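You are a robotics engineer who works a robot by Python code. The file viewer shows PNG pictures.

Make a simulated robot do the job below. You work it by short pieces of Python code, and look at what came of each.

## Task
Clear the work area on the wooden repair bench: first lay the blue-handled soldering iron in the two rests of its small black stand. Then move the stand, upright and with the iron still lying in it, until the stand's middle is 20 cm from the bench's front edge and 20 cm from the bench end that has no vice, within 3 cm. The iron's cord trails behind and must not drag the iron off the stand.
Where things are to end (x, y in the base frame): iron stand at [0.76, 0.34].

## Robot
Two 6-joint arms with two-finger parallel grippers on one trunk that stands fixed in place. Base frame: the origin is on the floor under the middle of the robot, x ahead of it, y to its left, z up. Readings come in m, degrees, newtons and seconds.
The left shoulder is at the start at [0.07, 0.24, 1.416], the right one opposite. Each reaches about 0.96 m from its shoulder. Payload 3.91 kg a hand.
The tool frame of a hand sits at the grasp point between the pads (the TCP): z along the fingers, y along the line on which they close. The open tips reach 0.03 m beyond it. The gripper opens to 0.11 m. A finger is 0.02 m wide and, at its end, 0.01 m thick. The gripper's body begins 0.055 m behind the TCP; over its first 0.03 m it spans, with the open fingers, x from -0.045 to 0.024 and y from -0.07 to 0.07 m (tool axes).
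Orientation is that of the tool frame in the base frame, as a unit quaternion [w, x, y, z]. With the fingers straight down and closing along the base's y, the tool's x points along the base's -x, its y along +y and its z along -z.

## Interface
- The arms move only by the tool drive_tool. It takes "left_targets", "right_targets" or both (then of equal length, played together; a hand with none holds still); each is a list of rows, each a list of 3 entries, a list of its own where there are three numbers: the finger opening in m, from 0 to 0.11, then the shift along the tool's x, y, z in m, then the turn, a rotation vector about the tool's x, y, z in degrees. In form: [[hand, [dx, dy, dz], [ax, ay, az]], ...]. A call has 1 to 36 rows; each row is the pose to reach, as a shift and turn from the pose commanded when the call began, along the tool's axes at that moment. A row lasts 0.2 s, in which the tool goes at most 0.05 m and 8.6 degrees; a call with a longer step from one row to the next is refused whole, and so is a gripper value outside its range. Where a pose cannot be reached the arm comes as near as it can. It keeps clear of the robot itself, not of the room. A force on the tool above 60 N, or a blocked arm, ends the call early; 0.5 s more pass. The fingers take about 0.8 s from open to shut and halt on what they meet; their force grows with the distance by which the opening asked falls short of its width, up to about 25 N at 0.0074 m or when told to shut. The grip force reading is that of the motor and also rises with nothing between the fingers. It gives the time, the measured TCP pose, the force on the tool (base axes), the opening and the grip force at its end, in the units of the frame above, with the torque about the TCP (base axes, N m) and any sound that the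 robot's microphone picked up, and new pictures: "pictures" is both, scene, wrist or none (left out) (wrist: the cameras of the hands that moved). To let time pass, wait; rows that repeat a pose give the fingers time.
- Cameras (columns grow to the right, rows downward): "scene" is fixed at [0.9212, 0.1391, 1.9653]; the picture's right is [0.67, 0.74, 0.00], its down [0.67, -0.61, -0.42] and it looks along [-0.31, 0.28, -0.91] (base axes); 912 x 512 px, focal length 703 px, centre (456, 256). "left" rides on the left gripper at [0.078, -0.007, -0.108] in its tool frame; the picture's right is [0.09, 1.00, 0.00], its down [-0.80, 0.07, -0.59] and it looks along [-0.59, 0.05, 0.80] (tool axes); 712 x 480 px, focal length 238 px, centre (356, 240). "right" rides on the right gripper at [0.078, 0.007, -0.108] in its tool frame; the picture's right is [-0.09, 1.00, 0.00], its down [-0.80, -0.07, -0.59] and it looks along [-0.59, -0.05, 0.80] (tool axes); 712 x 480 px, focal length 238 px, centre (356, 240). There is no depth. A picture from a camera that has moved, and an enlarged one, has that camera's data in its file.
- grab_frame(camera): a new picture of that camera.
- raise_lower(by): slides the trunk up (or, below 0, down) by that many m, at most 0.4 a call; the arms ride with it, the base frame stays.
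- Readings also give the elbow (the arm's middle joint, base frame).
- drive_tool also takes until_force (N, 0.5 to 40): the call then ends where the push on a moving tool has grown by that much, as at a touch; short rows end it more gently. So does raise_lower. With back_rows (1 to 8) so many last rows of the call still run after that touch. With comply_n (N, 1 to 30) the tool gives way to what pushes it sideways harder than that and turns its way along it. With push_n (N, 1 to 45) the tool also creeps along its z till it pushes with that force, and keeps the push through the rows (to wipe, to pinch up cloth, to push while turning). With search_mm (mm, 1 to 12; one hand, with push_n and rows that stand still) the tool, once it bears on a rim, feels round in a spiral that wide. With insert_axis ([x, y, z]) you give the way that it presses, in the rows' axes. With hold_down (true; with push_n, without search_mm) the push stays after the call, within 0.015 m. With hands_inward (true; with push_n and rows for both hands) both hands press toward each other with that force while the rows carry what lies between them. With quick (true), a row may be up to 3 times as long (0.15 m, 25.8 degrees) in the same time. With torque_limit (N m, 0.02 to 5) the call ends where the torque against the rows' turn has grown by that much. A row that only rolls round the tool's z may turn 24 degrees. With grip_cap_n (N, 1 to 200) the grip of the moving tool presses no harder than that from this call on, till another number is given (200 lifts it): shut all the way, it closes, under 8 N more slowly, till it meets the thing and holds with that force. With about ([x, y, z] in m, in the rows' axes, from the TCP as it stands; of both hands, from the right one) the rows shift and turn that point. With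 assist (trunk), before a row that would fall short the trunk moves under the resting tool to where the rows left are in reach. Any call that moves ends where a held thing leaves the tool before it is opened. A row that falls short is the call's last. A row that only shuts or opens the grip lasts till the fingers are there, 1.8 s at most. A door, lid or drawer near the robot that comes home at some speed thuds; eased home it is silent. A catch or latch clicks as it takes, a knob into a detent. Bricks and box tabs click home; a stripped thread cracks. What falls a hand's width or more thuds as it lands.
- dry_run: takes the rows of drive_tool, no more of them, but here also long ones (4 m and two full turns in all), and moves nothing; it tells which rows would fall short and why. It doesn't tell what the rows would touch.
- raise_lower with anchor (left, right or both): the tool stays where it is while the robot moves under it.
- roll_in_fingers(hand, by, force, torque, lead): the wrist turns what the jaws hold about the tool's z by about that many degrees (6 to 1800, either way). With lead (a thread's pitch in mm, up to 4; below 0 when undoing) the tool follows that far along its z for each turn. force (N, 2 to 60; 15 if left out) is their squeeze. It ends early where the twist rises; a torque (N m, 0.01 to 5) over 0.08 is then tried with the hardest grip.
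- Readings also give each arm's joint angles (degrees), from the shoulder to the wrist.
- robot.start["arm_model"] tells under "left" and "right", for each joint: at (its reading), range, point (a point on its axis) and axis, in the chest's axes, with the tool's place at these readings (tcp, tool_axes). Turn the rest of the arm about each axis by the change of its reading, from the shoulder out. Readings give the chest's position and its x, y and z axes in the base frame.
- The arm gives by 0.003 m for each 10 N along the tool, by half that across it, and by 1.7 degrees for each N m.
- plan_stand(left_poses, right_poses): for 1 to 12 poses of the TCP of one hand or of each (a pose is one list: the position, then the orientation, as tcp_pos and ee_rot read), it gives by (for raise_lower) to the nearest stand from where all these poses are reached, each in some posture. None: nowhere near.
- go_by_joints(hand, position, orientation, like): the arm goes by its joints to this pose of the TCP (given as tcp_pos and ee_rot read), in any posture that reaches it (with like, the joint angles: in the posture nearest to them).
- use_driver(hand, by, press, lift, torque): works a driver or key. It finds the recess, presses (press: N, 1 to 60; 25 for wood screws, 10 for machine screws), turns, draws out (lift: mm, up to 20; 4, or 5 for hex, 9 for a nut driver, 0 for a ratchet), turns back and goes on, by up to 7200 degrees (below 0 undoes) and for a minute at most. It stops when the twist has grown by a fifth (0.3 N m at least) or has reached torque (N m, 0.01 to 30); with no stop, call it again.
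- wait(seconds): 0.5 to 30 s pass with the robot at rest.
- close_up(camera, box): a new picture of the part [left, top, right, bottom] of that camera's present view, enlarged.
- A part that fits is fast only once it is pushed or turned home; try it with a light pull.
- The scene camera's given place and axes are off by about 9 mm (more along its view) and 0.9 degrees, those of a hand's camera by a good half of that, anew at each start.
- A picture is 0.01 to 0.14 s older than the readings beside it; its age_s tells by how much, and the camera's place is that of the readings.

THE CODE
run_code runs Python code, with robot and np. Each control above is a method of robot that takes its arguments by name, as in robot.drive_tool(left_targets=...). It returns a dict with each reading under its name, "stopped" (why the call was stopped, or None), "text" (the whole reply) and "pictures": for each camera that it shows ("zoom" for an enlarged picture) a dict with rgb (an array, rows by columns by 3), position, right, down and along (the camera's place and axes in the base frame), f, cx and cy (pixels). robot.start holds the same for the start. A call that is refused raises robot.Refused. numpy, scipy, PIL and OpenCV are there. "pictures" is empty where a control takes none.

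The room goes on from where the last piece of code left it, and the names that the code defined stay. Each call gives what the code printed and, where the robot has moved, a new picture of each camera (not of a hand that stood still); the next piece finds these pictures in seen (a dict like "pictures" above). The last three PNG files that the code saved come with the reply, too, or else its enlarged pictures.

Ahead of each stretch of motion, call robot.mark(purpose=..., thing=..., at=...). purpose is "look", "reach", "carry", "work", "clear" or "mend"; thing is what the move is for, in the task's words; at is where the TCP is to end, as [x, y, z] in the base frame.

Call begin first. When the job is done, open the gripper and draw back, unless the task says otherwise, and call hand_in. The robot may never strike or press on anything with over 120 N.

Request:
begin()

```text
The code runs in /workdir/runs/start0.
time_s: 0.0
left_tcp_pos: [0.3702, 0.3866, 1.1632]
left_ee_rot: [0.0, 0.0, 1.0, -0.001]
left_ft_force: [-0.5, 0.6, 0.8]
left_moment: [0.01, 0.03, -0.01]
left_opening: 0.1099
left_gripper_force: 0.2
left_joint angles: [-28.3, 120.8, 0.0, 135.0, 88.6, -49.1, 53.5]
left_elbow: [0.1875, 0.5945, 1.5922]
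right_tcp_pos: [0.7256, -0.2386, 1.1031]
right_ee_rot: [0.0, 0.001, 1.0, 0.0]
right_ft_force: [0.2, -0.1, 0.5]
right_moment: [0.03, 0.02, -0.02]
right_opening: 0.1099
right_gripper_force: 0.1
right_joint angles: [47.9, 0.0, 0.0, 67.8, 0.0, -115.6, 0.0]
right_elbow: [0.3865, -0.2409, 1.1568]
trunk travel left (down, up): [-0.911, 0.029]
chest position: [0.0035, 0.0032, 1.4159]
chest axes: [[1.0, 0.0, -0.0031], [0.0, 1.0, -0.0011], [0.0031, 0.0011, 1.0]]
at 0 s; pictures: scene, right, left
```

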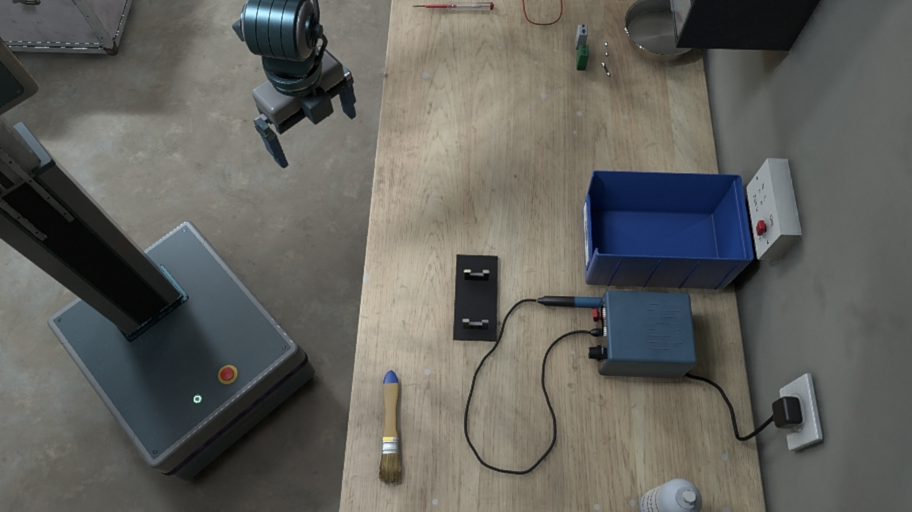

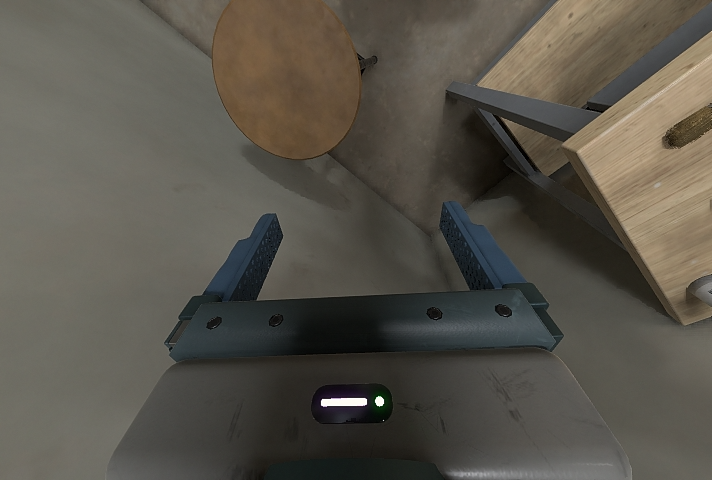

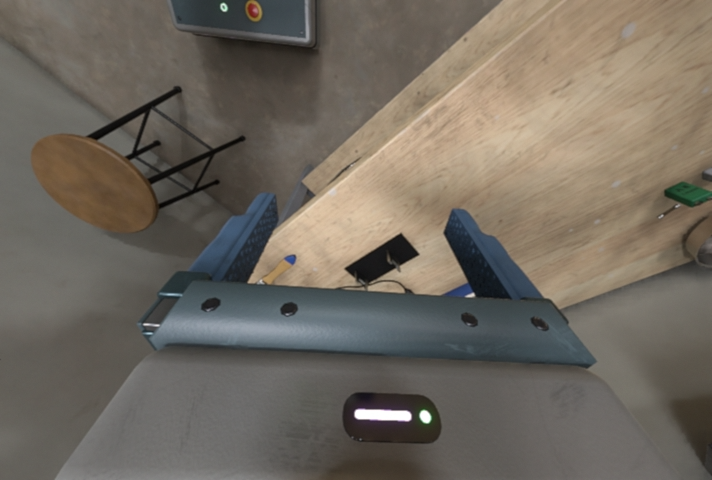

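```python
from PIL import Image
print(robot.start.keys())
print(robot.start['arm_model'])
for k,p in robot.start['pictures'].items():
    print(k,{a:b for a,b in p.items() if a!='rgb'})
z1=robot.close_up(camera='scene',box=[440,230,720,390])
z2=robot.close_up(camera='scene',box=[430,245,530,350])
z3=robot.close_up(camera='scene',box=[510,260,660,345])
for i,z in enumerate([z1,z2,z3]):
    p=z['pictures']['zoom']; print({a:b for a,b in p.items() if a!='rgb'},p['rgb'].shape)
    Image.fromarray(p['rgb']).save(f'z{i}.png')
```

```text
dict_keys(['stopped', 'text', 'time_s', 'left_tcp_pos', 'left_ee_rot', 'left_ft_force', 'left_moment', 'left_opening', 'left_gripper_force', 'left_joint angles', 'left_elbow', 'right_tcp_pos', 'right_ee_rot', 'right_ft_force', 'right_moment', 'right_opening', 'right_gripper_force', 'right_joint angles', 'right_elbow', 'trunk travel left (down, up)', 'chest position', 'chest axes', 'pictures', 'arm_model'])
{'left': {'at': [-28.27, 120.82, 0.0, 135.02, 88.63, -49.08, 53.51], 'range': [[-66.0, 170.0], [-23.0, 147.0], [0.0, 0.0], [2.0, 144.0], [-164.0, 164.0], [-115.0, 115.0], [-172.0, 172.0]], 'point': [[0.0656, 0.1642, 0.0011], [0.0656, 0.2384, 0.0012], [0.0953, 0.344, 0.0569], [0.1822, 0.5903, 0.1775], [0.2502, 0.5325, 0.1019], [0.3611, 0.384, -0.058], [0.3614, 0.3841, -0.113]], 'axis': [[0.0, -1.0, -0.0011], [0.8822, 0.0005, -0.4709], [0.0, 0.0, 0.0], [-0.4044, 0.5132, -0.757], [-0.4529, 0.6067, 0.6533], [-0.804, -0.5946, -0.0052], [-0.0055, -0.0013, 1.0]], 'slides': [False, False, False, False, False, False, False], 'tcp': [0.3622, 0.3843, -0.248], 'tool_axes': [[-1.0, 0.0002, -0.0055], [0.0002, 1.0, 0.0013], [0.0055, 0.0013, -1.0]]}, 'right': {'at': [47.94, 0.02, 0.0, 67.82, 0.03, -115.57, 0.03], 'range': [[-66.0, 170.0], [-23.0, 147.0], [0.0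, 0.0], [2.0, 144.0], [-164.0, 164.0], [-115.0, 115.0], [-172.0, 172.0]], 'point': [[0.0656, -0.1674, 0.0007], [0.0656, -0.2416, 0.0006], [0.1572, -0.2415, -0.0815], [0.3842, -0.2414, -0.2582], [0.4966, -0.2415, -0.2258], [0.7167, -0.2416, -0.1188], [0.7171, -0.2415, -0.1738]], 'axis': [[0.0, -1.0, -0.0011], [-0.6676, 0.0008, -0.7445], [0.0, 0.0, 0.0], [-0.0002, -1.0, -0.001], [0.8993, -0.0006, 0.4373], [0.0, -1.0, -0.0014], [0.0063, 0.0014, -1.0]], 'slides': [False, False, False, False, False, False, False], 'tcp': [0.7179, -0.2414, -0.3088], 'tool_axes': [[-1.0, 0.0005, -0.0063], [0.0005, 1.0, 0.0014], [0.0063, 0.0014, -1.0]]}}
scene {'position': array([0.9212, 0.1391, 1.9653]), 'right': array([0.6719, 0.7407, 0.    ]), 'down': array([ 0.6715, -0.6092, -0.4218]), 'along': array([-0.3124,  0.2834, -0.9067]), 'f': 703.4, 'cx': 456.0, 'cy': 256.0, 'age_s': 0.026}
right {'position': array([ 0.6469, -0.231 ,  1.2112]), 'right': array([ 0.0882,  0.9961, -0.0015]), 'down': array([ 0.8014, -0.07  ,  0.594 ]), 'along': array([ 0.5916, -0.0535, -0.8045]), 'f': 238.1, 'cx': 356.0, 'cy': 240.0, 'age_s': 0.031}
left {'position': array([0.2924, 0.3796, 1.2718]), 'right': array([-0.0888,  0.996 , -0.0012]), 'down': array([0.8014, 0.0722, 0.5938]), 'along': array([ 0.5915,  0.0519, -0.8046]), 'f': 238.1, 'cx': 356.0, 'cy': 240.0, 'age_s': 0.028}
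{'position': array([0.9212, 0.1391, 1.9653]), 'right': array([0.6719, 0.7407, 0.    ]), 'down': array([ 0.6715, -0.6092, -0.4218]), 'along': array([-0.3124,  0.2834, -0.9067]), 'f': 2250.7, 'cx': 59.2, 'cy': 83.2, 'age_s': 0.026} (512, 912, 3)
{'position': array([0.9212, 0.1391, 1.9653]), 'right': array([0.6719, 0.7407, 0.    ]), 'down': array([ 0.6715, -0.6092, -0.4218]), 'along': array([-0.3124,  0.2834, -0.9067]), 'f': 3429.7, 'cx': 339.0, 'cy': 53.6, 'age_s': 0.026} (512, 912, 3)
{'position': array([0.9212, 0.1391, 1.9653]), 'right': array([0.6719, 0.7407, 0.    ]), 'down': array([ 0.6715, -0.6092, -0.4218]), 'along': array([-0.3124,  0.2834, -0.9067]), 'f': 4236.7, 'cx': -321.0, 'cy': -24.1, 'age_s': 0.026} (512, 912, 3)
at 0 s; pictures: z0.png, z1.png, z2.png
```

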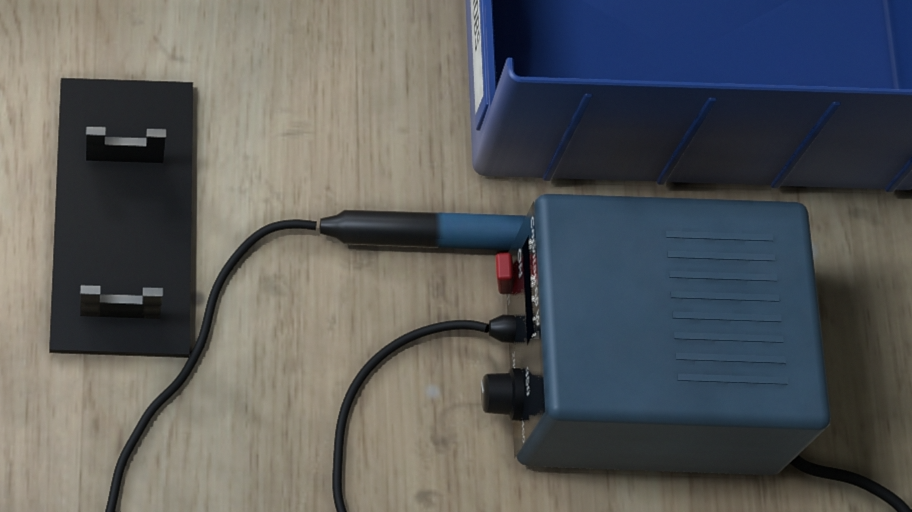

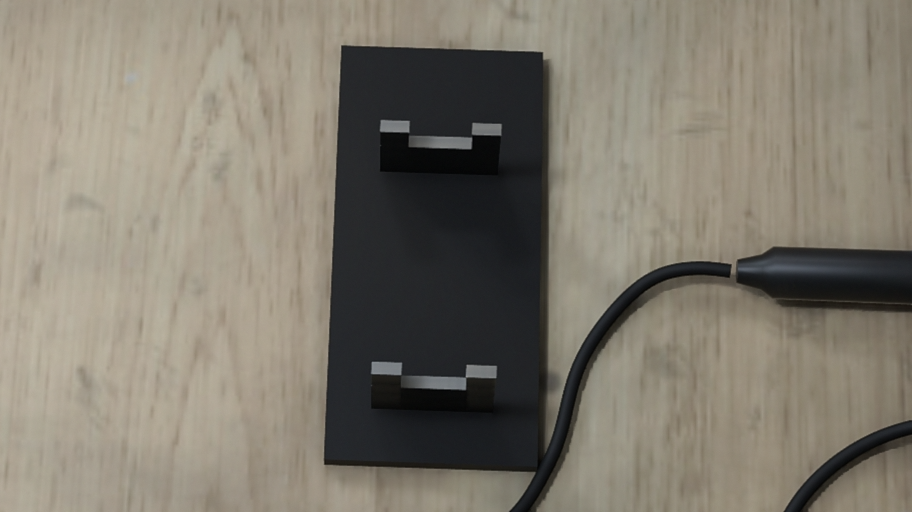

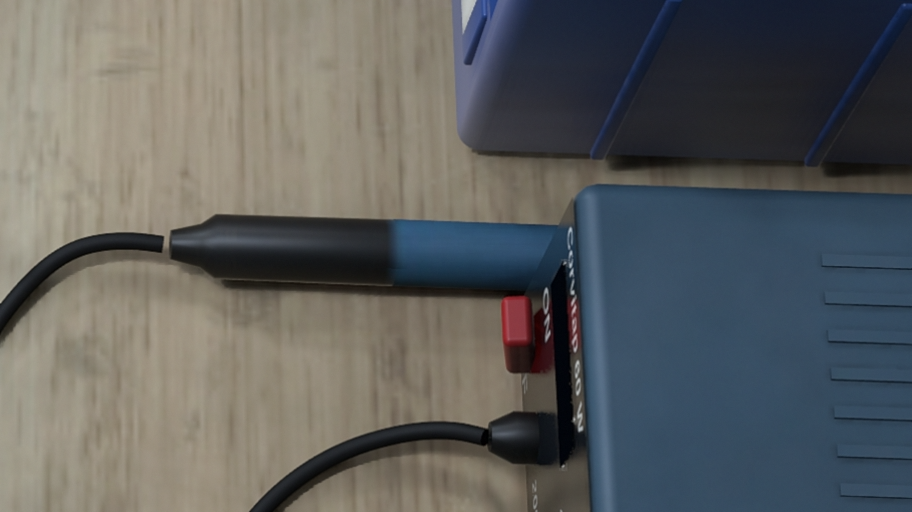

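```python
S0=robot.start['pictures']
Z=[z['pictures']['zoom'] for z in (z1,z2,z3)]
def ray(p,u,v):
    d=np.array(p['along'])+np.array(p['right'])*(u-p['cx'])/p['f']+np.array(p['down'])*(v-p['cy'])/p['f']
    return np.array(p['position']),d/np.linalg.norm(d)
def onz(p,u,v,z):
    o,d=ray(p,u,v); return o+d*(z-o[2])/d[2]
def proj(p,X):
    d=np.array(X)-p['position']; w=d@p['along']
    return np.array([p['cx']+p['f']*(d@p['right'])/w,p['cy']+p['f']*(d@p['down'])/w])
def tri(*obs):
    A=np.zeros((3,3));b=np.zeros(3);rs=[ray(*o) for o in obs]
    for o,d in rs:
        M=np.eye(3)-np.outer(d,d);A+=M;b+=M@o
    X=np.linalg.solve(A,b)
    return X,[float(np.linalg.norm(np.cross(X-o,d))) for o,d in rs]
def zoom(cam,box,name):
    p=robot.close_up(camera=cam,box=box)['pictures']['zoom']; Image.fromarray(p['rgb']).save(name+'.png'); return p
np.set_printoptions(precision=4,suppress=True)
L1=zoom('left',[320,210,450,300],'a')
L2=zoom('left',[230,150,410,300],'b')
R1=zoom('right',[520,60,712,340],'c')
```

```text
at 0 s; pictures: a.png, b.png, c.png
```

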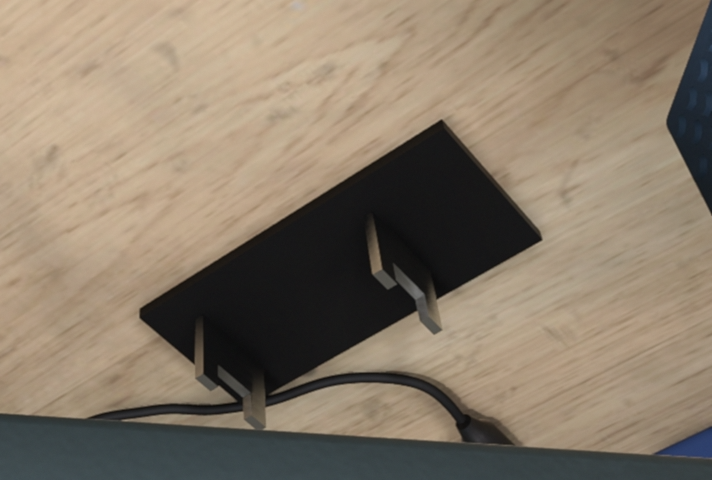

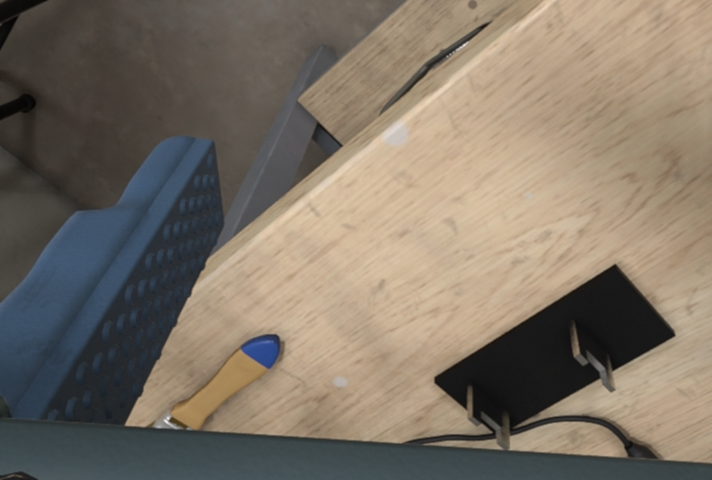

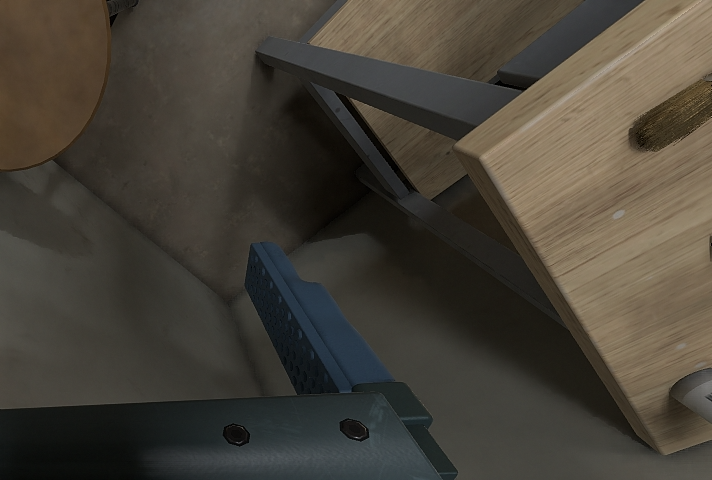

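```python
P={'FL':((342,45),(442,124)),'FR':((543,53),(541,238)),'NL':((325,460),(140,316)),
'r1L':((395,126),(386,281)),'r1R':((487,129),(432,326)),'r2L':((386,368),(207,383)),'r2R':((482,372),(255,423)),
'n1':((440,143),(409,283)),'n2':((434,383),(234,384)),'cordend':((737,270),(464,423))}
for k,(a,b) in P.items(): print(k,*tri((Z[1],*a),(L1,*b)))
print('brush',*tri((S0['scene'],391,371),(L2,279,342)))
print('brush hair',*tri((S0['scene'],391,484),(R1,633,140)))
print('spot',*tri((S0['scene'],427,75),(S0['left'],629,31)))
print('spot',*tri((S0['scene'],366,278),(L2,397,133)))
```

```text
FL [0.5482 0.4846 0.8891] [0.005886396727064256, 0.0058863967270643205]
FR [0.5972 0.5335 0.8905] [0.00575496729551184, 0.005754967295511728]
NL [0.6562 0.3802 0.8862] [0.006234118879009112, 0.0062341188790092155]
r1L [0.5943 0.4672 0.9248] [0.006611151548075834, 0.006611151548075898]
r1R [0.6154 0.4887 0.9245] [0.006215229086029265, 0.0062152290860295265]
r2L [0.6551 0.4077 0.9227] [0.006334357500550199, 0.006334357500550322]
r2R [0.6765 0.4294 0.9225] [0.005984694155887582, 0.005984694155887443]
n1 [0.6051 0.4786 0.9126] [0.007277899541073333, 0.007277899541073466]
n2 [0.6664 0.4192 0.9113] [0.006878932884899823, 0.0068789328848998495]
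cordend [0.7002 0.5249 0.8939] [0.005558346121837101, 0.005558346121837151]
brush [0.6303 0.274  0.8849] [0.007470616435615082, 0.007470616435615057]
brush hair [0.7605 0.1568 0.8909] [0.0008348037227807833, 0.0008348037227807907]
spot [0.2355 0.6879 0.9039] [0.004297137840417259, 0.004297137840417242]
spot [0.4766 0.347  0.8771] [0.007464553312216391, 0.007464553312216423]
at 0 s; pictures: none, as the robot has not moved
```

```python
sc=S0['scene'];H=0.882
for n,uv in dict(e1=(391,0),e2=(339,511),bk1=(705,60),bk2=(765,510),binNL=(586,284),binNR=(728,289),stNL=(599,374),stNR=(685,377),plug=(590,333),loop=(520,473),brush1=(391,371),brush2=(391,484)).items(): print(n,onz(sc,*uv,H))
print('right corner',onz(R1,470,152,H),onz(R1,665,452,H),onz(R1,690,0,H))
print('iron',onz(Z[2],170,244,H+.009),onz(Z[2],215,246,H+.009),onz(Z[2],391,252,H+.009),onz(Z[2],550,258,H+.009))
import cv2
def topview(p,z,x0=0.4,x1=1.2,y0=0.0,y1=0.95,s=1000):
    xs=np.arange(x1,x0,-1/s);ys=np.arange(y1,y0,-1/s)
    X,Y=np.meshgrid(xs,ys,indexing='ij');D=np.stack([X,Y,np.full_like(X,z)],-1)-p['position']
    w=D@p['along'];u=p['cx']+p['f']*(D@p['right'])/w;v=p['cy']+p['f']*(D@p['down'])/w
    im=cv2.remap(p['rgb'],u.astype('f4'),v.astype('f4'),cv2.INTER_LINEAR)
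    for x in np.arange(np.ceil(x0*10),x1*10)/10:
        r=int((x1-x)*s);cv2.line(im,(0,r),(im.shape[1],r),(255,255,0),1);cv2.putText(im,f'x{x:.1f}',(2,r-2),0,.4,(255,0,0))
    for y in np.arange(np.ceil(y0*10),y1*10)/10:
        c=int((y1-y)*s);cv2.line(im,(c,0),(c,im.shape[0]),(255,255,0),1);cv2.putText(im,f'y{y:.1f}',(c+2,12),0,.4,(255,0,0))
    return im
Image.fromarray(topview(sc,H)).save('a.png')
G1=zoom('scene',[230,50,380,180],'b')
L3=zoom('left',[200,150,520,330],'c')
```

```text
e1 [0.0311 0.7672 0.882 ]
e2 [0.7364 0.0771 0.882 ]
bk1 [0.562  1.1211 0.882 ]
bk2 [1.1516 0.5368 0.882 ]
binNL [0.7318 0.6037 0.882 ]
binNR [0.8966 0.772  0.882 ]
stNL [0.8512 0.5068 0.882 ]
stNR [0.9454 0.6034 0.882 ]
plug [0.7951 0.5459 0.882 ]
loop [0.8751 0.3093 0.882 ]
brush1 [0.6273 0.2672 0.882 ]
brush2 [0.7584 0.1573 0.882 ]
right corner [0.7627 0.0467 0.882 ] [1.1947 0.4828 0.882 ] [0.6765 0.1452 0.882 ]
iron [0.7002 0.5197 0.891 ] [0.7088 0.5284 0.891 ] [0.7421 0.5625 0.891 ] [0.7723 0.5932 0.891 ]
at 0 s; pictures: a.png, b.png, c.png
```

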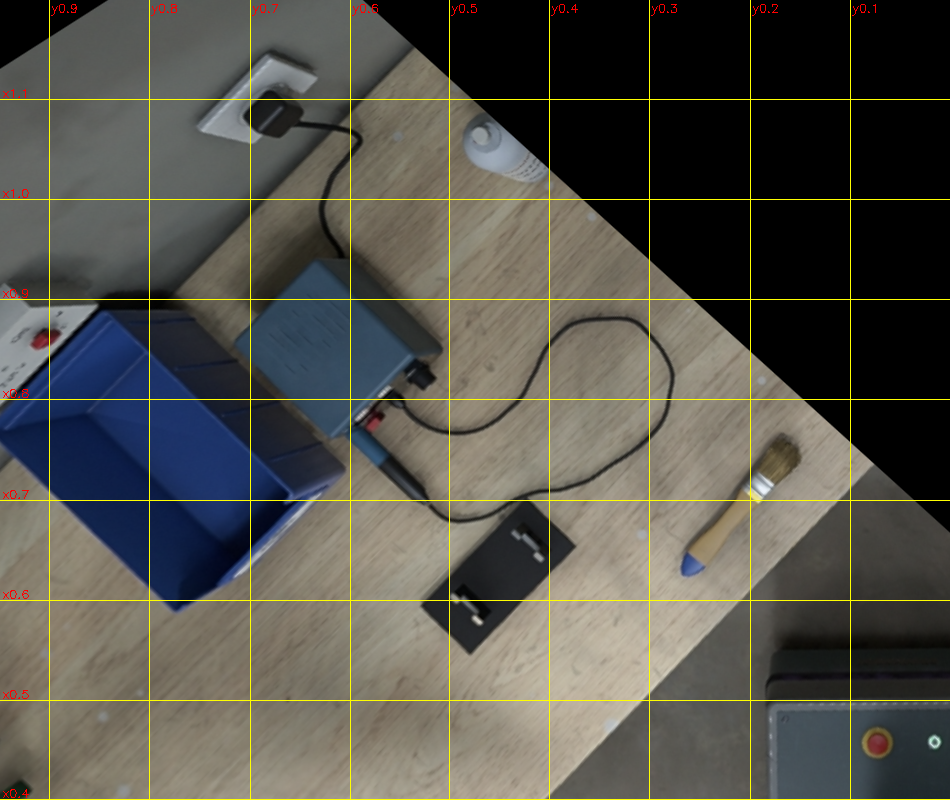

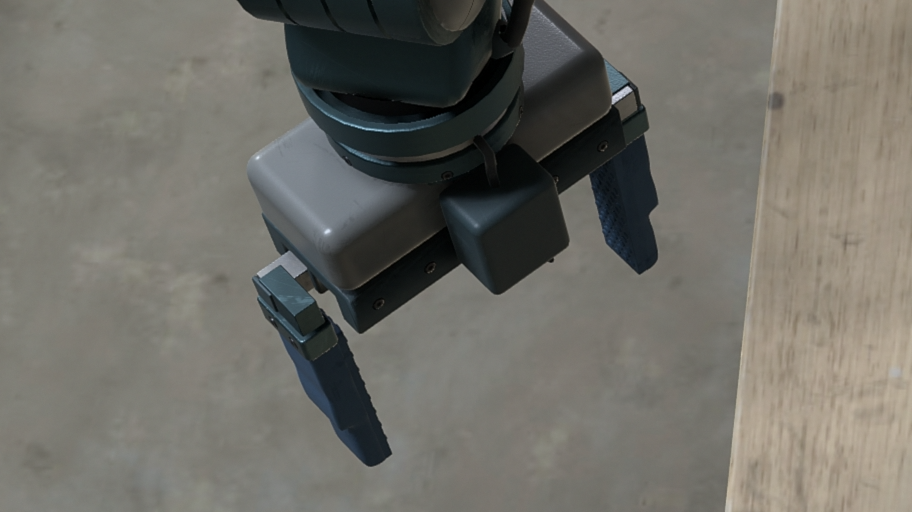

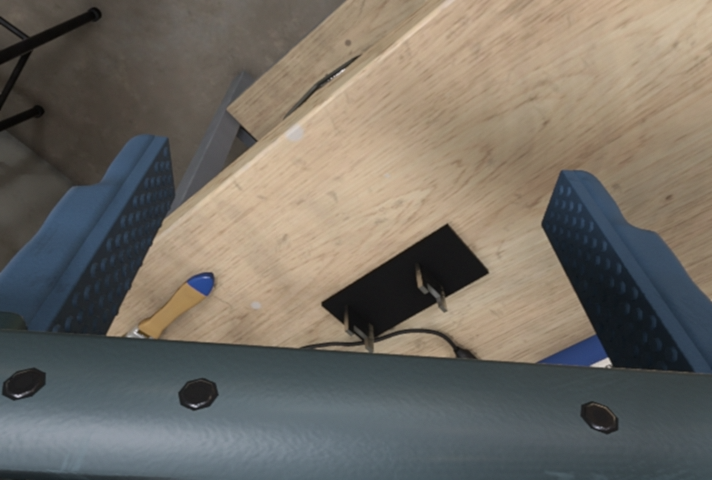

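```python
th=np.radians(45.6); B=np.array([np.cos(th),np.sin(th),0]); A=np.array([-np.sin(th),np.cos(th),0]); C0=np.array([0.762,0.050,0]); UP=np.array([0,0,1.])
def ab(X): X=np.array(X); return np.array([(X-C0)@A,(X-C0)@B,X[2]])
def W(a,b,z): return C0+a*A+b*B+z*UP
def height(p,bot,top,z0=H):
    X=onz(p,*bot,z0); zs=np.arange(z0,z0+.3,.0005)
    e=[np.linalg.norm(proj(p,[X[0],X[1],z])-top) for z in zs]; i=np.argmin(e); return ab(X),zs[i]-z0,e[i]
print('station',height(Z[0],(520,465),(546,420)),height(Z[0],(783,472),(827,425)))
print('bin',height(Z[0],(478,174),(513,76)),height(sc,(724,289),(754,260)))
for h in (0.085,):
    print([ab(onz(Z[0],*uv,H+h)) for uv in [(537,196),(808,203),(546,420),(827,425)]])
print('bin top',[ab(onz(sc,*uv,H+.11)) for uv in [(593,171),(741,176),(754,260),(596,254)]])
print('iron',[ab(onz(Z[2],*uv,H+.009)) for uv in [(170,244),(215,246),(391,252),(550,258),(391,220),(391,286)]])
print('switch',ab(onz(Z[2],505,297,H+.035)))
print('stand',[ab(onz(Z[1],*uv,H+.005)) for uv in [(342,45),(543,53),(325,460),(536,466)]])
print('rest1',height(Z[1],(380,171),(381,132),H+.005),height(Z[1],(499,175),(501,135),H+.005),height(Z[1],(440,173),(440,149),H+.005))
print('rest2',height(Z[1],(371,408),(372,374),H+.005),height(Z[1],(493,412),(496,378),H+.005),height(Z[1],(433,410),(433,390),H+.005))
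for n,uv in dict(tipR=(378,463),tipL=(644,270)).items(): print(n,onz(G1,*uv,1.1332))
a=zoom('scene',[440,250,520,295],'a');b=zoom('scene',[440,300,520,345],'b');c=zoom('left',[340,225,430,295],'c')
```

```text
station (array([0.2538, 0.3903, 0.882 ]), np.float64(0.0734999999999919), np.float64(4.284227298218349)) (array([0.2552, 0.5193, 0.882 ]), np.float64(0.07499999999999174), np.float64(5.194521668440767))
bin (array([0.4084, 0.3759, 0.882 ]), np.float64(0.11699999999998711), np.float64(7.3181457181988785)) (array([0.4087, 0.6033, 0.882 ]), np.float64(0.12199999999998667), np.float64(2.6308153729083097))
[array([0.362 , 0.3878, 0.967 ]), array([0.3633, 0.5169, 0.967 ]), array([0.2514, 0.3863, 0.967 ]), array([0.2539, 0.5145, 0.967 ])]
bin top [array([0.561 , 0.3734, 0.992 ]), array([0.5606, 0.6113, 0.992 ]), array([0.4117, 0.6113, 0.992 ]), array([0.4126, 0.3714, 0.992 ])]
iron [array([0.3728, 0.2923, 0.891 ]), array([0.3727, 0.3045, 0.891 ]), array([0.3728, 0.3523, 0.891 ]), array([0.3727, 0.3953, 0.891 ]), array([0.3821, 0.3526, 0.891 ]), array([0.3629, 0.3519, 0.891 ])]
switch [0.3509 0.3776 0.917 ]
stand [array([0.4532, 0.1568, 0.887 ]), array([0.4528, 0.2266, 0.887 ]), array([0.3025, 0.1569, 0.887 ]), array([0.3031, 0.2262, 0.887 ])]
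rest1 (array([0.4062, 0.1716, 0.887 ]), np.float64(0.032999999999996366), np.float64(0.3194260590758078)) (array([0.4063, 0.2122, 0.887 ]), np.float64(0.033999999999996255), np.float64(2.38594503274118)) (array([0.4063, 0.1921, 0.887 ]), np.float64(0.020499999999997742), np.float64(1.692796986220293))
rest2 (array([0.321 , 0.1714, 0.887 ]), np.float64(0.03349999999999631), np.float64(0.12371802645286063)) (array([0.3212, 0.2118, 0.887 ]), np.float64(0.03349999999999631), np.float64(1.2742638987779735)) (array([0.3211, 0.1919, 0.887 ]), np.float64(0.019999999999997797), np.float64(1.560949380251867))
tipR [0.3753 0.3147 1.1332]
tipL [0.3738 0.4356 1.1332]
at 0 s; pictures: a.png, b.png, c.png
```

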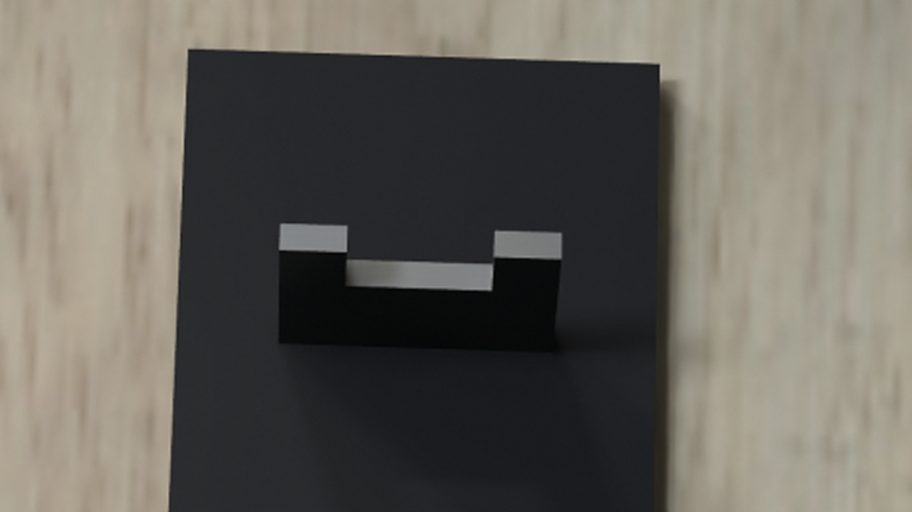

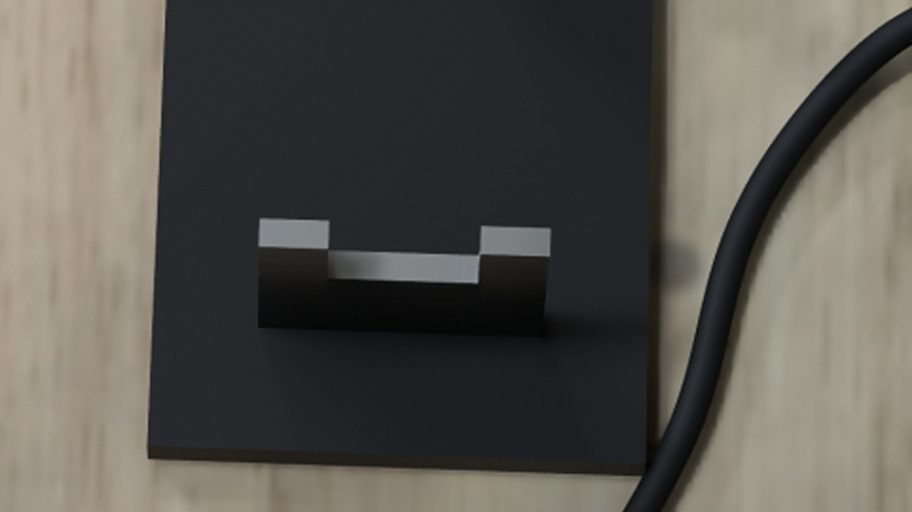

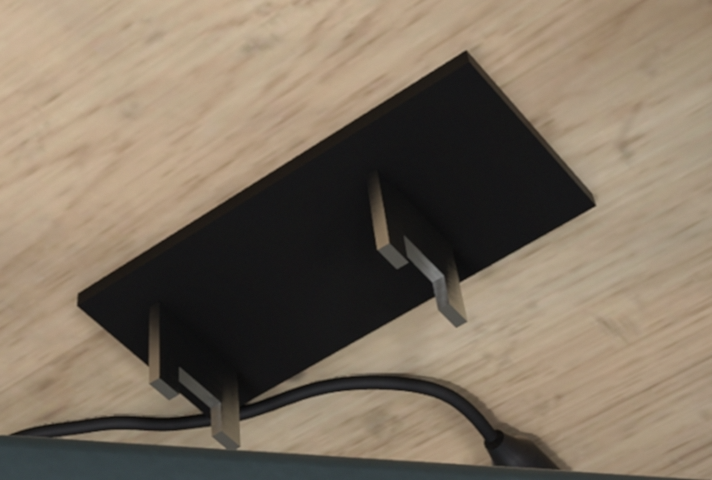

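```python
from scipy.spatial.transform import Rotation as Ro, Slerp
from scipy.interpolate import CubicSpline, PchipInterpolator
last=robot.start
def q2R(q): return Ro.from_quat([q[1],q[2],q[3],q[0]]).as_matrix()
def R2q(R): q=Ro.from_matrix(R).as_quat(); return [float(q[3]),*map(float,q[:3])]
def pose(r=None):
    r=r or last; return np.array(r['left_tcp_pos']),q2R(r['left_ee_rot'])
def ori(yaw,tilt=0):
    f=np.array([np.cos(np.radians(yaw)),np.sin(np.radians(yaw)),0]);t=np.radians(tilt)
    z=f*np.sin(t)-UP*np.cos(t);y=np.cross(UP,f);return np.column_stack([np.cross(y,z),y,z])
def rows_for(wps,g0,v=0.04,w=7.0,nmin=3):
    p0,R0=pose();Ps=np.array([p0]+[x[0] for x in wps]);rv=np.array([np.zeros(3)]+[Ro.from_matrix(R0.T@x[1]).as_rotvec(degrees=True) for x in wps]);G=[g0]+[x[2] for x in wps]
    d=np.maximum(np.maximum(np.linalg.norm(np.diff(Ps,axis=0),axis=1)/v,np.linalg.norm(np.diff(rv,axis=0),axis=1)/w),1e-3);s=np.r_[0,np.cumsum(d)]
    f=PchipInterpolator(s,np.c_[Ps,rv,G]);n=max(nmin,int(np.ceil(s[-1]))+2)
    sp=np.minimum(1,np.minimum(np.arange(1,n+1),np.arange(n,0,-1))/3);u=np.cumsum(sp)/sp.sum()*s[-1]
    return [[float(np.clip(x[6],0,.11)),(R0.T@(x[:3]-p0)).tolist(),x[3:6].tolist()] for x in f(u)]
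views=[(robot.start['pictures']['left'],pose(robot.start))]
def go(rows,**k):
    global last
    last=robot.drive_tool(left_targets=rows,**k)
    print(len(rows),'rows',last['stopped'],{a:b for a,b in last.items() if a.startswith('left') or 'sound' in a},'ab',ab(last['left_tcp_pos']));return last
Rg=ori(45.6,15)
grip=W(0.382,0.348,H+0.005); pre=grip-Rg[:,2]*(0.03+0.085)
mid=(pose()[0]+pre)/2+np.array([0,0,0.03])
rows=rows_for([(mid,ori(25,8),0.075),(pre,Rg,0.045)],0.11)
print(pre,len(rows),robot.dry_run(left_targets=rows)['text'])
for yaw in (135.6,-44.4):
    ps=[[*map(float,X),*R2q(R)] for X,R in [(grip-Rg[:,2]*.03,Rg),(W(.37,.19,.94),ori(yaw,15)),(W(.38,.19,.913),ori(yaw)),(W(.2,.2,.913),ori(yaw))]]
    print(robot.plan_stand(left_poses=ps)['text'])
```

```text
[0.7117 0.5446 0.9981] 13 left hand would fall short: row 9, 10, 11, 12, 13 (row 9: joint 2 at its end (1 is at the shoulder); short by 0.028 m and 3.0 degrees; another posture of the arm reaches the last pose; with assist the robot looks for a place from which the rows are in reach)
by: None
by: -0.1
at 0 s; pictures: scene
```

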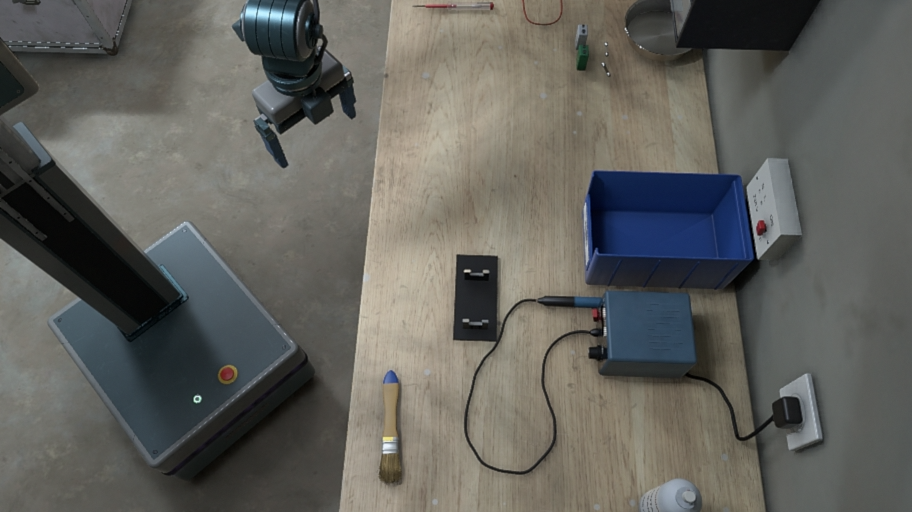

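```python
from scipy.optimize import least_squares
M=robot.start['arm_model']['left'];at=np.array(M['at']);rng=np.array(M['range']);pts=np.array(M['point']);axs=np.array(M['axis']);idx=[0,1,3,4,5,6]
ch0=np.array(robot.start['chest position']);chR=np.array(robot.start['chest axes']).T
def rot(a,t):
    a=a/np.linalg.norm(a);K=np.array([[0,-a[2],a[1]],[a[2],0,-a[0]],[-a[1],a[0],0]]);return np.eye(3)+np.sin(t)*K+(1-np.cos(t))*K@K
def fk(q,dz=0,full=False):
    R=np.eye(3);t=np.zeros(3);J=[]
    for k,i in enumerate(idx):
        J.append(chR@(R@pts[i]+t)+ch0+UP*dz)
        Ri=rot(axs[i],np.radians(q[k]-at[i]));t=t+R@(pts[i]-Ri@pts[i]);R=R@Ri
    p=chR@(R@np.array(M['tcp'])+t)+ch0+UP*dz;Rt=chR@R@np.array(M['tool_axes']).T
    return (p,Rt,J) if full else (p,Rt)
print(fk(at[idx]))
def ik(p,R,q0,dz=0,lim=True):
    def f(q):
        a,b=fk(q,dz);return np.r_[(a-p)*1000,(b-R).ravel()*200]
    lo,hi=rng[idx].T
    r=least_squares(f,np.clip(q0,lo+.01,hi-.01),bounds=(lo,hi),max_nfev=40) if lim else least_squares(f,q0,max_nfev=40)
    return r.x,np.linalg.norm(r.fun)
rs=np.random.RandomState(0)
def allik(p,R,dz):
    out=[]
    for s in [at[idx],[48,0,68,0,-100,0],[30,60,60,60,-80,0],[0,90,60,90,-60,0],[-50,140,60,120,-50,0],[130,140,60,-100,60,0],[40,30,50,-150,100,100],[-40,130,60,-60,50,-100]]:
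        q,e=ik(p,R,np.array(s,float),dz)
        if e<2 and not any(np.abs(q-o).max()<3 for o in out): out.append(q)
    return [o.round().astype(int).tolist() for o in out]
keys={'pre':(pre,Rg),'grip':(grip-Rg[:,2]*.03,Rg),'A':(W(.37,.19,.94),ori(135.6,15)),'A0':(W(.37,.19,.94),ori(135.6,0)),'Aend':(W(.2,.2,.913),ori(135.6)),'B':(W(.39,.19,.94),ori(-44.4,15)),'Bend':(W(.2,.2,.913),ori(-44.4))}
for dz in (0,-.1,-.2,-.3):
    print(dz)
    for k,(p,R) in keys.items(): print('  ',k,allik(p,R,dz))
```

```text
(array([0.3649, 0.3872, 1.1664]), array([[-1.    ,  0.0002,  0.0024],
       [ 0.0002,  1.    ,  0.0002],
       [-0.0024,  0.0002, -1.    ]]))
0
   pre [[42, 25, 54, 11, -85, 31]]
   grip [[48, 23, 30, 8, -67, 28]]
   A [[35, 16, 60, 1, -105, 125]]
   A0 [[30, 21, 68, 18, -99, 128], [30, 21, 68, -162, 99, -52]]
   Aend [[55, 7, 22, 4, -78, 129]]
   B [[23, 28, 74, 38, -89, -51], [23, 28, 74, -142, 89, 129]]
   Bend [[55, 7, 22, 4, -78, -51]]
-0.1
   pre [[45, 27, 63, 12, -98, 31]]
   grip [[46, 25, 49, 10, -84, 29]]
   A []
   A0 [[33, 24, 78, 21, -112, 130], [33, 24, 78, -159, 112, -50]]
   Aend [[52, 8, 44, 5, -97, 130]]
   B [[26, 32, 83, 42, -100, -45], [26, 32, 83, -138, 100, 135]]
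   Bend [[52, 8, 45, 5, -97, -50]]
-0.2
   pre [[52, 28, 67, 11, -108, 30]]
   grip [[50, 27, 57, 11, -97, 29]]
   A []
   A0 []
   Aend [[55, 8, 54, 5, -109, 130]]
   B [[33, 35, 89, 46, -111, -40], [33, 35, 89, -134, 111, 140]]
   Bend [[55, 8, 54, 5, -109, -50]]
-0.3
   pre []
   grip [[57, 28, 61, 9, -107, 27]]
   A []
   A0 []
   Aend []
   B [[-41, 144, 91, 160, -38, -56], [-41, 144, 91, -20, 38, 124]]
   Bend []
at 0 s; pictures: none, as the robot has not moved
```

```python
pre=grip-Rg[:,2]*(0.03+0.12)
q1,e=ik(pre,Rg,np.array([42,25,54,11,-85,31.]));print(pre,ab(pre),q1,e)
for s in np.linspace(0,1,13):
    p,R,J=fk(at[idx]*(1-s)+q1*s,full=True);print(round(s,2),p,ab(p),R[:,2],'elbow',J[2])
# is there a continuous Cartesian way?
q=at[idx].copy();p0,R0=fk(q)
for s in np.linspace(0,1,13):
    q,e=ik(p0*(1-s)+pre*s,ori(45.6*s,15*s),q);print(q.round(),round(e,1))
```

```text
[0.7054 0.5382 1.0319] [0.382  0.3092 1.0319] [ 40.9286  25.5675  60.3097  11.5034 -90.6998  31.9162] 0.005817351152265348
0.0 [0.3649 0.3872 1.1664] [ 0.5196 -0.0369  1.1664] [ 0.0024  0.0002 -1.    ] elbow [0.1863 0.5937 1.5922]
0.08 [0.4221 0.4321 1.1818] [0.5101 0.0352 1.1818] [ 0.1786  0.0323 -0.9834] elbow [0.1486 0.6193 1.5563]
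0.17 [0.4678 0.4825 1.1988] [0.5128 0.1032 1.1988] [ 0.3229  0.0826 -0.9429] elbow [0.1187 0.6377 1.5122]
0.25 [0.5018 0.5353 1.2123] [0.5255 0.1647 1.2123] [ 0.4279  0.145  -0.8922] elbow [0.0983 0.6485 1.462 ]
0.33 [0.5256 0.5867 1.2181] [0.5444 0.218  1.2181] [ 0.4918  0.2115 -0.8447] elbow [0.0884 0.6516 1.4082]
0.42 [0.5423 0.6323 1.2134] [0.5644 0.2623 1.2134] [ 0.5177  0.2726 -0.811 ] elbow [0.0897 0.6467 1.3537]
0.5 [0.5558 0.6679 1.1973] [0.5797 0.2972 1.1973] [ 0.5121  0.3198 -0.7972] elbow [0.1021 0.6341 1.301 ]
0.58 [0.5698 0.6897 1.1713] [0.5849 0.3226 1.1713] [ 0.4829  0.3463 -0.8043] elbow [0.1246 0.614  1.253 ]
0.67 [0.5874 0.695  1.1385] [0.576  0.3386 1.1385] [ 0.4377  0.3485 -0.8289] elbow [0.1561 0.5867 1.2121]
0.75 [0.6104 0.6821 1.1033] [0.5506 0.3455 1.1033] [ 0.3821  0.327  -0.8644] elbow [0.1944 0.5528 1.1801]
0.83 [0.6389 0.6507 1.0709] [0.5083 0.343  1.0709] [ 0.3198  0.2865 -0.9032] elbow [0.2374 0.513  1.1587]
0.92 [0.6714 0.6019 1.0458] [0.4509 0.331  1.0458] [ 0.2524  0.2355 -0.9386] elbow [0.2823 0.468  1.1487]
1.0 [0.7054 0.5382 1.0319] [0.382  0.3092 1.0319] [ 0.1811  0.1849 -0.9659] elbow [0.3265 0.4186 1.1503]
[-28. 121. 135.  89. -49.  53.] 0.0
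[-33. 125. 130.  91. -43.  55.] 0.0
[-37. 129. 125.  93. -37.  56.] 0.0
[-41. 133. 120.  97. -33.  56.] 0.0
[-44. 136. 115. 101. -29.  56.] 0.0
[-48. 139. 109. 107. -25.  55.] 0.0
[-52. 142. 104. 114. -23.  53.] 0.0
[-56. 144.  98. 122. -21.  50.] 0.0
[-60. 147.  92. 130. -21.  46.] 0.0
[-63. 147.  86. 137. -20.  42.] 11.2
[-66. 147.  81. 145. -20.  38.] 24.8
[-66. 147.  79. 144. -20.  42.] 44.4
[-66. 147.  77. 142. -19.  47.] 68.9
at 0 s; pictures: none, as the robot has not moved
```

```python
pre=grip-Rg[:,2]*(0.03+0.125)
robot.mark(purpose='reach',thing='soldering iron',at=(grip-Rg[:,2]*.03).tolist())
last=robot.go_by_joints(hand='left',position=pre.tolist(),orientation=R2q(Rg),like=[41,25.5,0,60,11.5,-91,32])
print(last['text'])
```

```text
time_s: 5.3
left_tcp_pos: [0.7039, 0.5366, 1.0358]
left_ee_rot: [0.119, -0.386, 0.913, 0.051]
left_ft_force: [-0.3, -0.2, -0.5]
left_moment: [0.01, 0.01, 0.02]
left_opening: 0.1099
left_gripper_force: 0.1
left_joint angles: [40.1, 26.1, 0.0, 62.9, 12.0, -92.4, 32.5]
left_elbow: [0.3224, 0.4225, 1.1493]
right_tcp_pos: [0.7257, -0.2386, 1.1034]
right_ee_rot: [0.0, 0.001, 1.0, 0.0]
right_ft_force: [0.2, -0.8, 0.6]
right_moment: [-0.01, -0.02, 0.01]
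right_opening: 0.1099
right_gripper_force: 0.1
right_joint angles: [47.9, 0.0, 0.0, 68.0, -0.1, -115.8, 0.0]
right_elbow: [0.3865, -0.2409, 1.1568]
trunk travel left (down, up): [-0.911, 0.029]
chest position: [0.0055, 0.0022, 1.4162]
chest axes: [[1.0, 0.0, -0.0038], [0.0, 1.0, -0.0009], [0.0038, 0.0009, 1.0]]
at 5 s; pictures: scene, left
```

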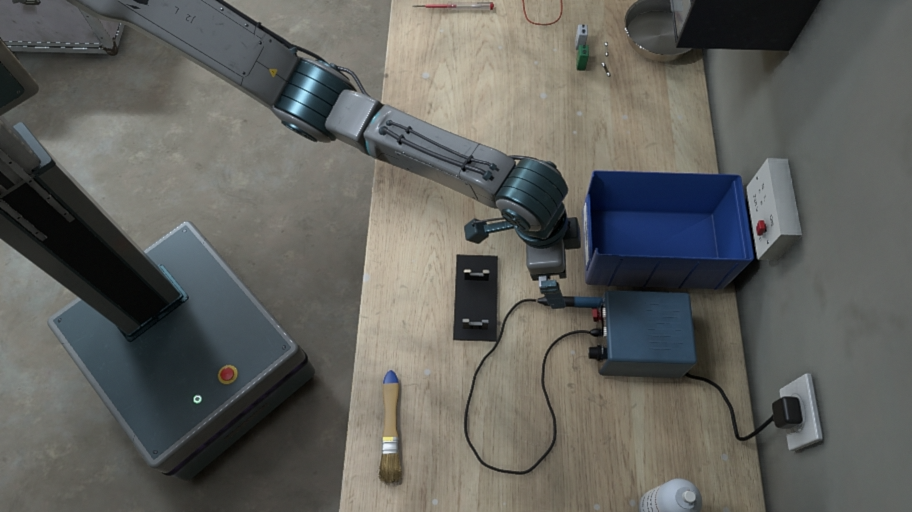

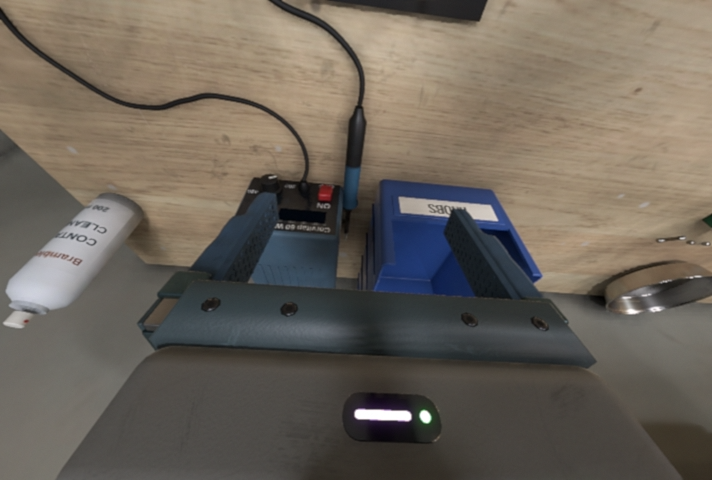

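```python
S1=dict(seen);views.append((seen['left'],pose()))
I1=zoom('left',[270,95,440,255],'a')
Image.fromarray(np.hstack([topview(p,H,.5,1.0,.3,.75,1300) for p in (sc,S0['left'],S1['left'])])).save('b.png')
G2=zoom('scene',[450,200,620,320],'c')
```

```text
at 5 s; pictures: a.png, b.png, c.png
```

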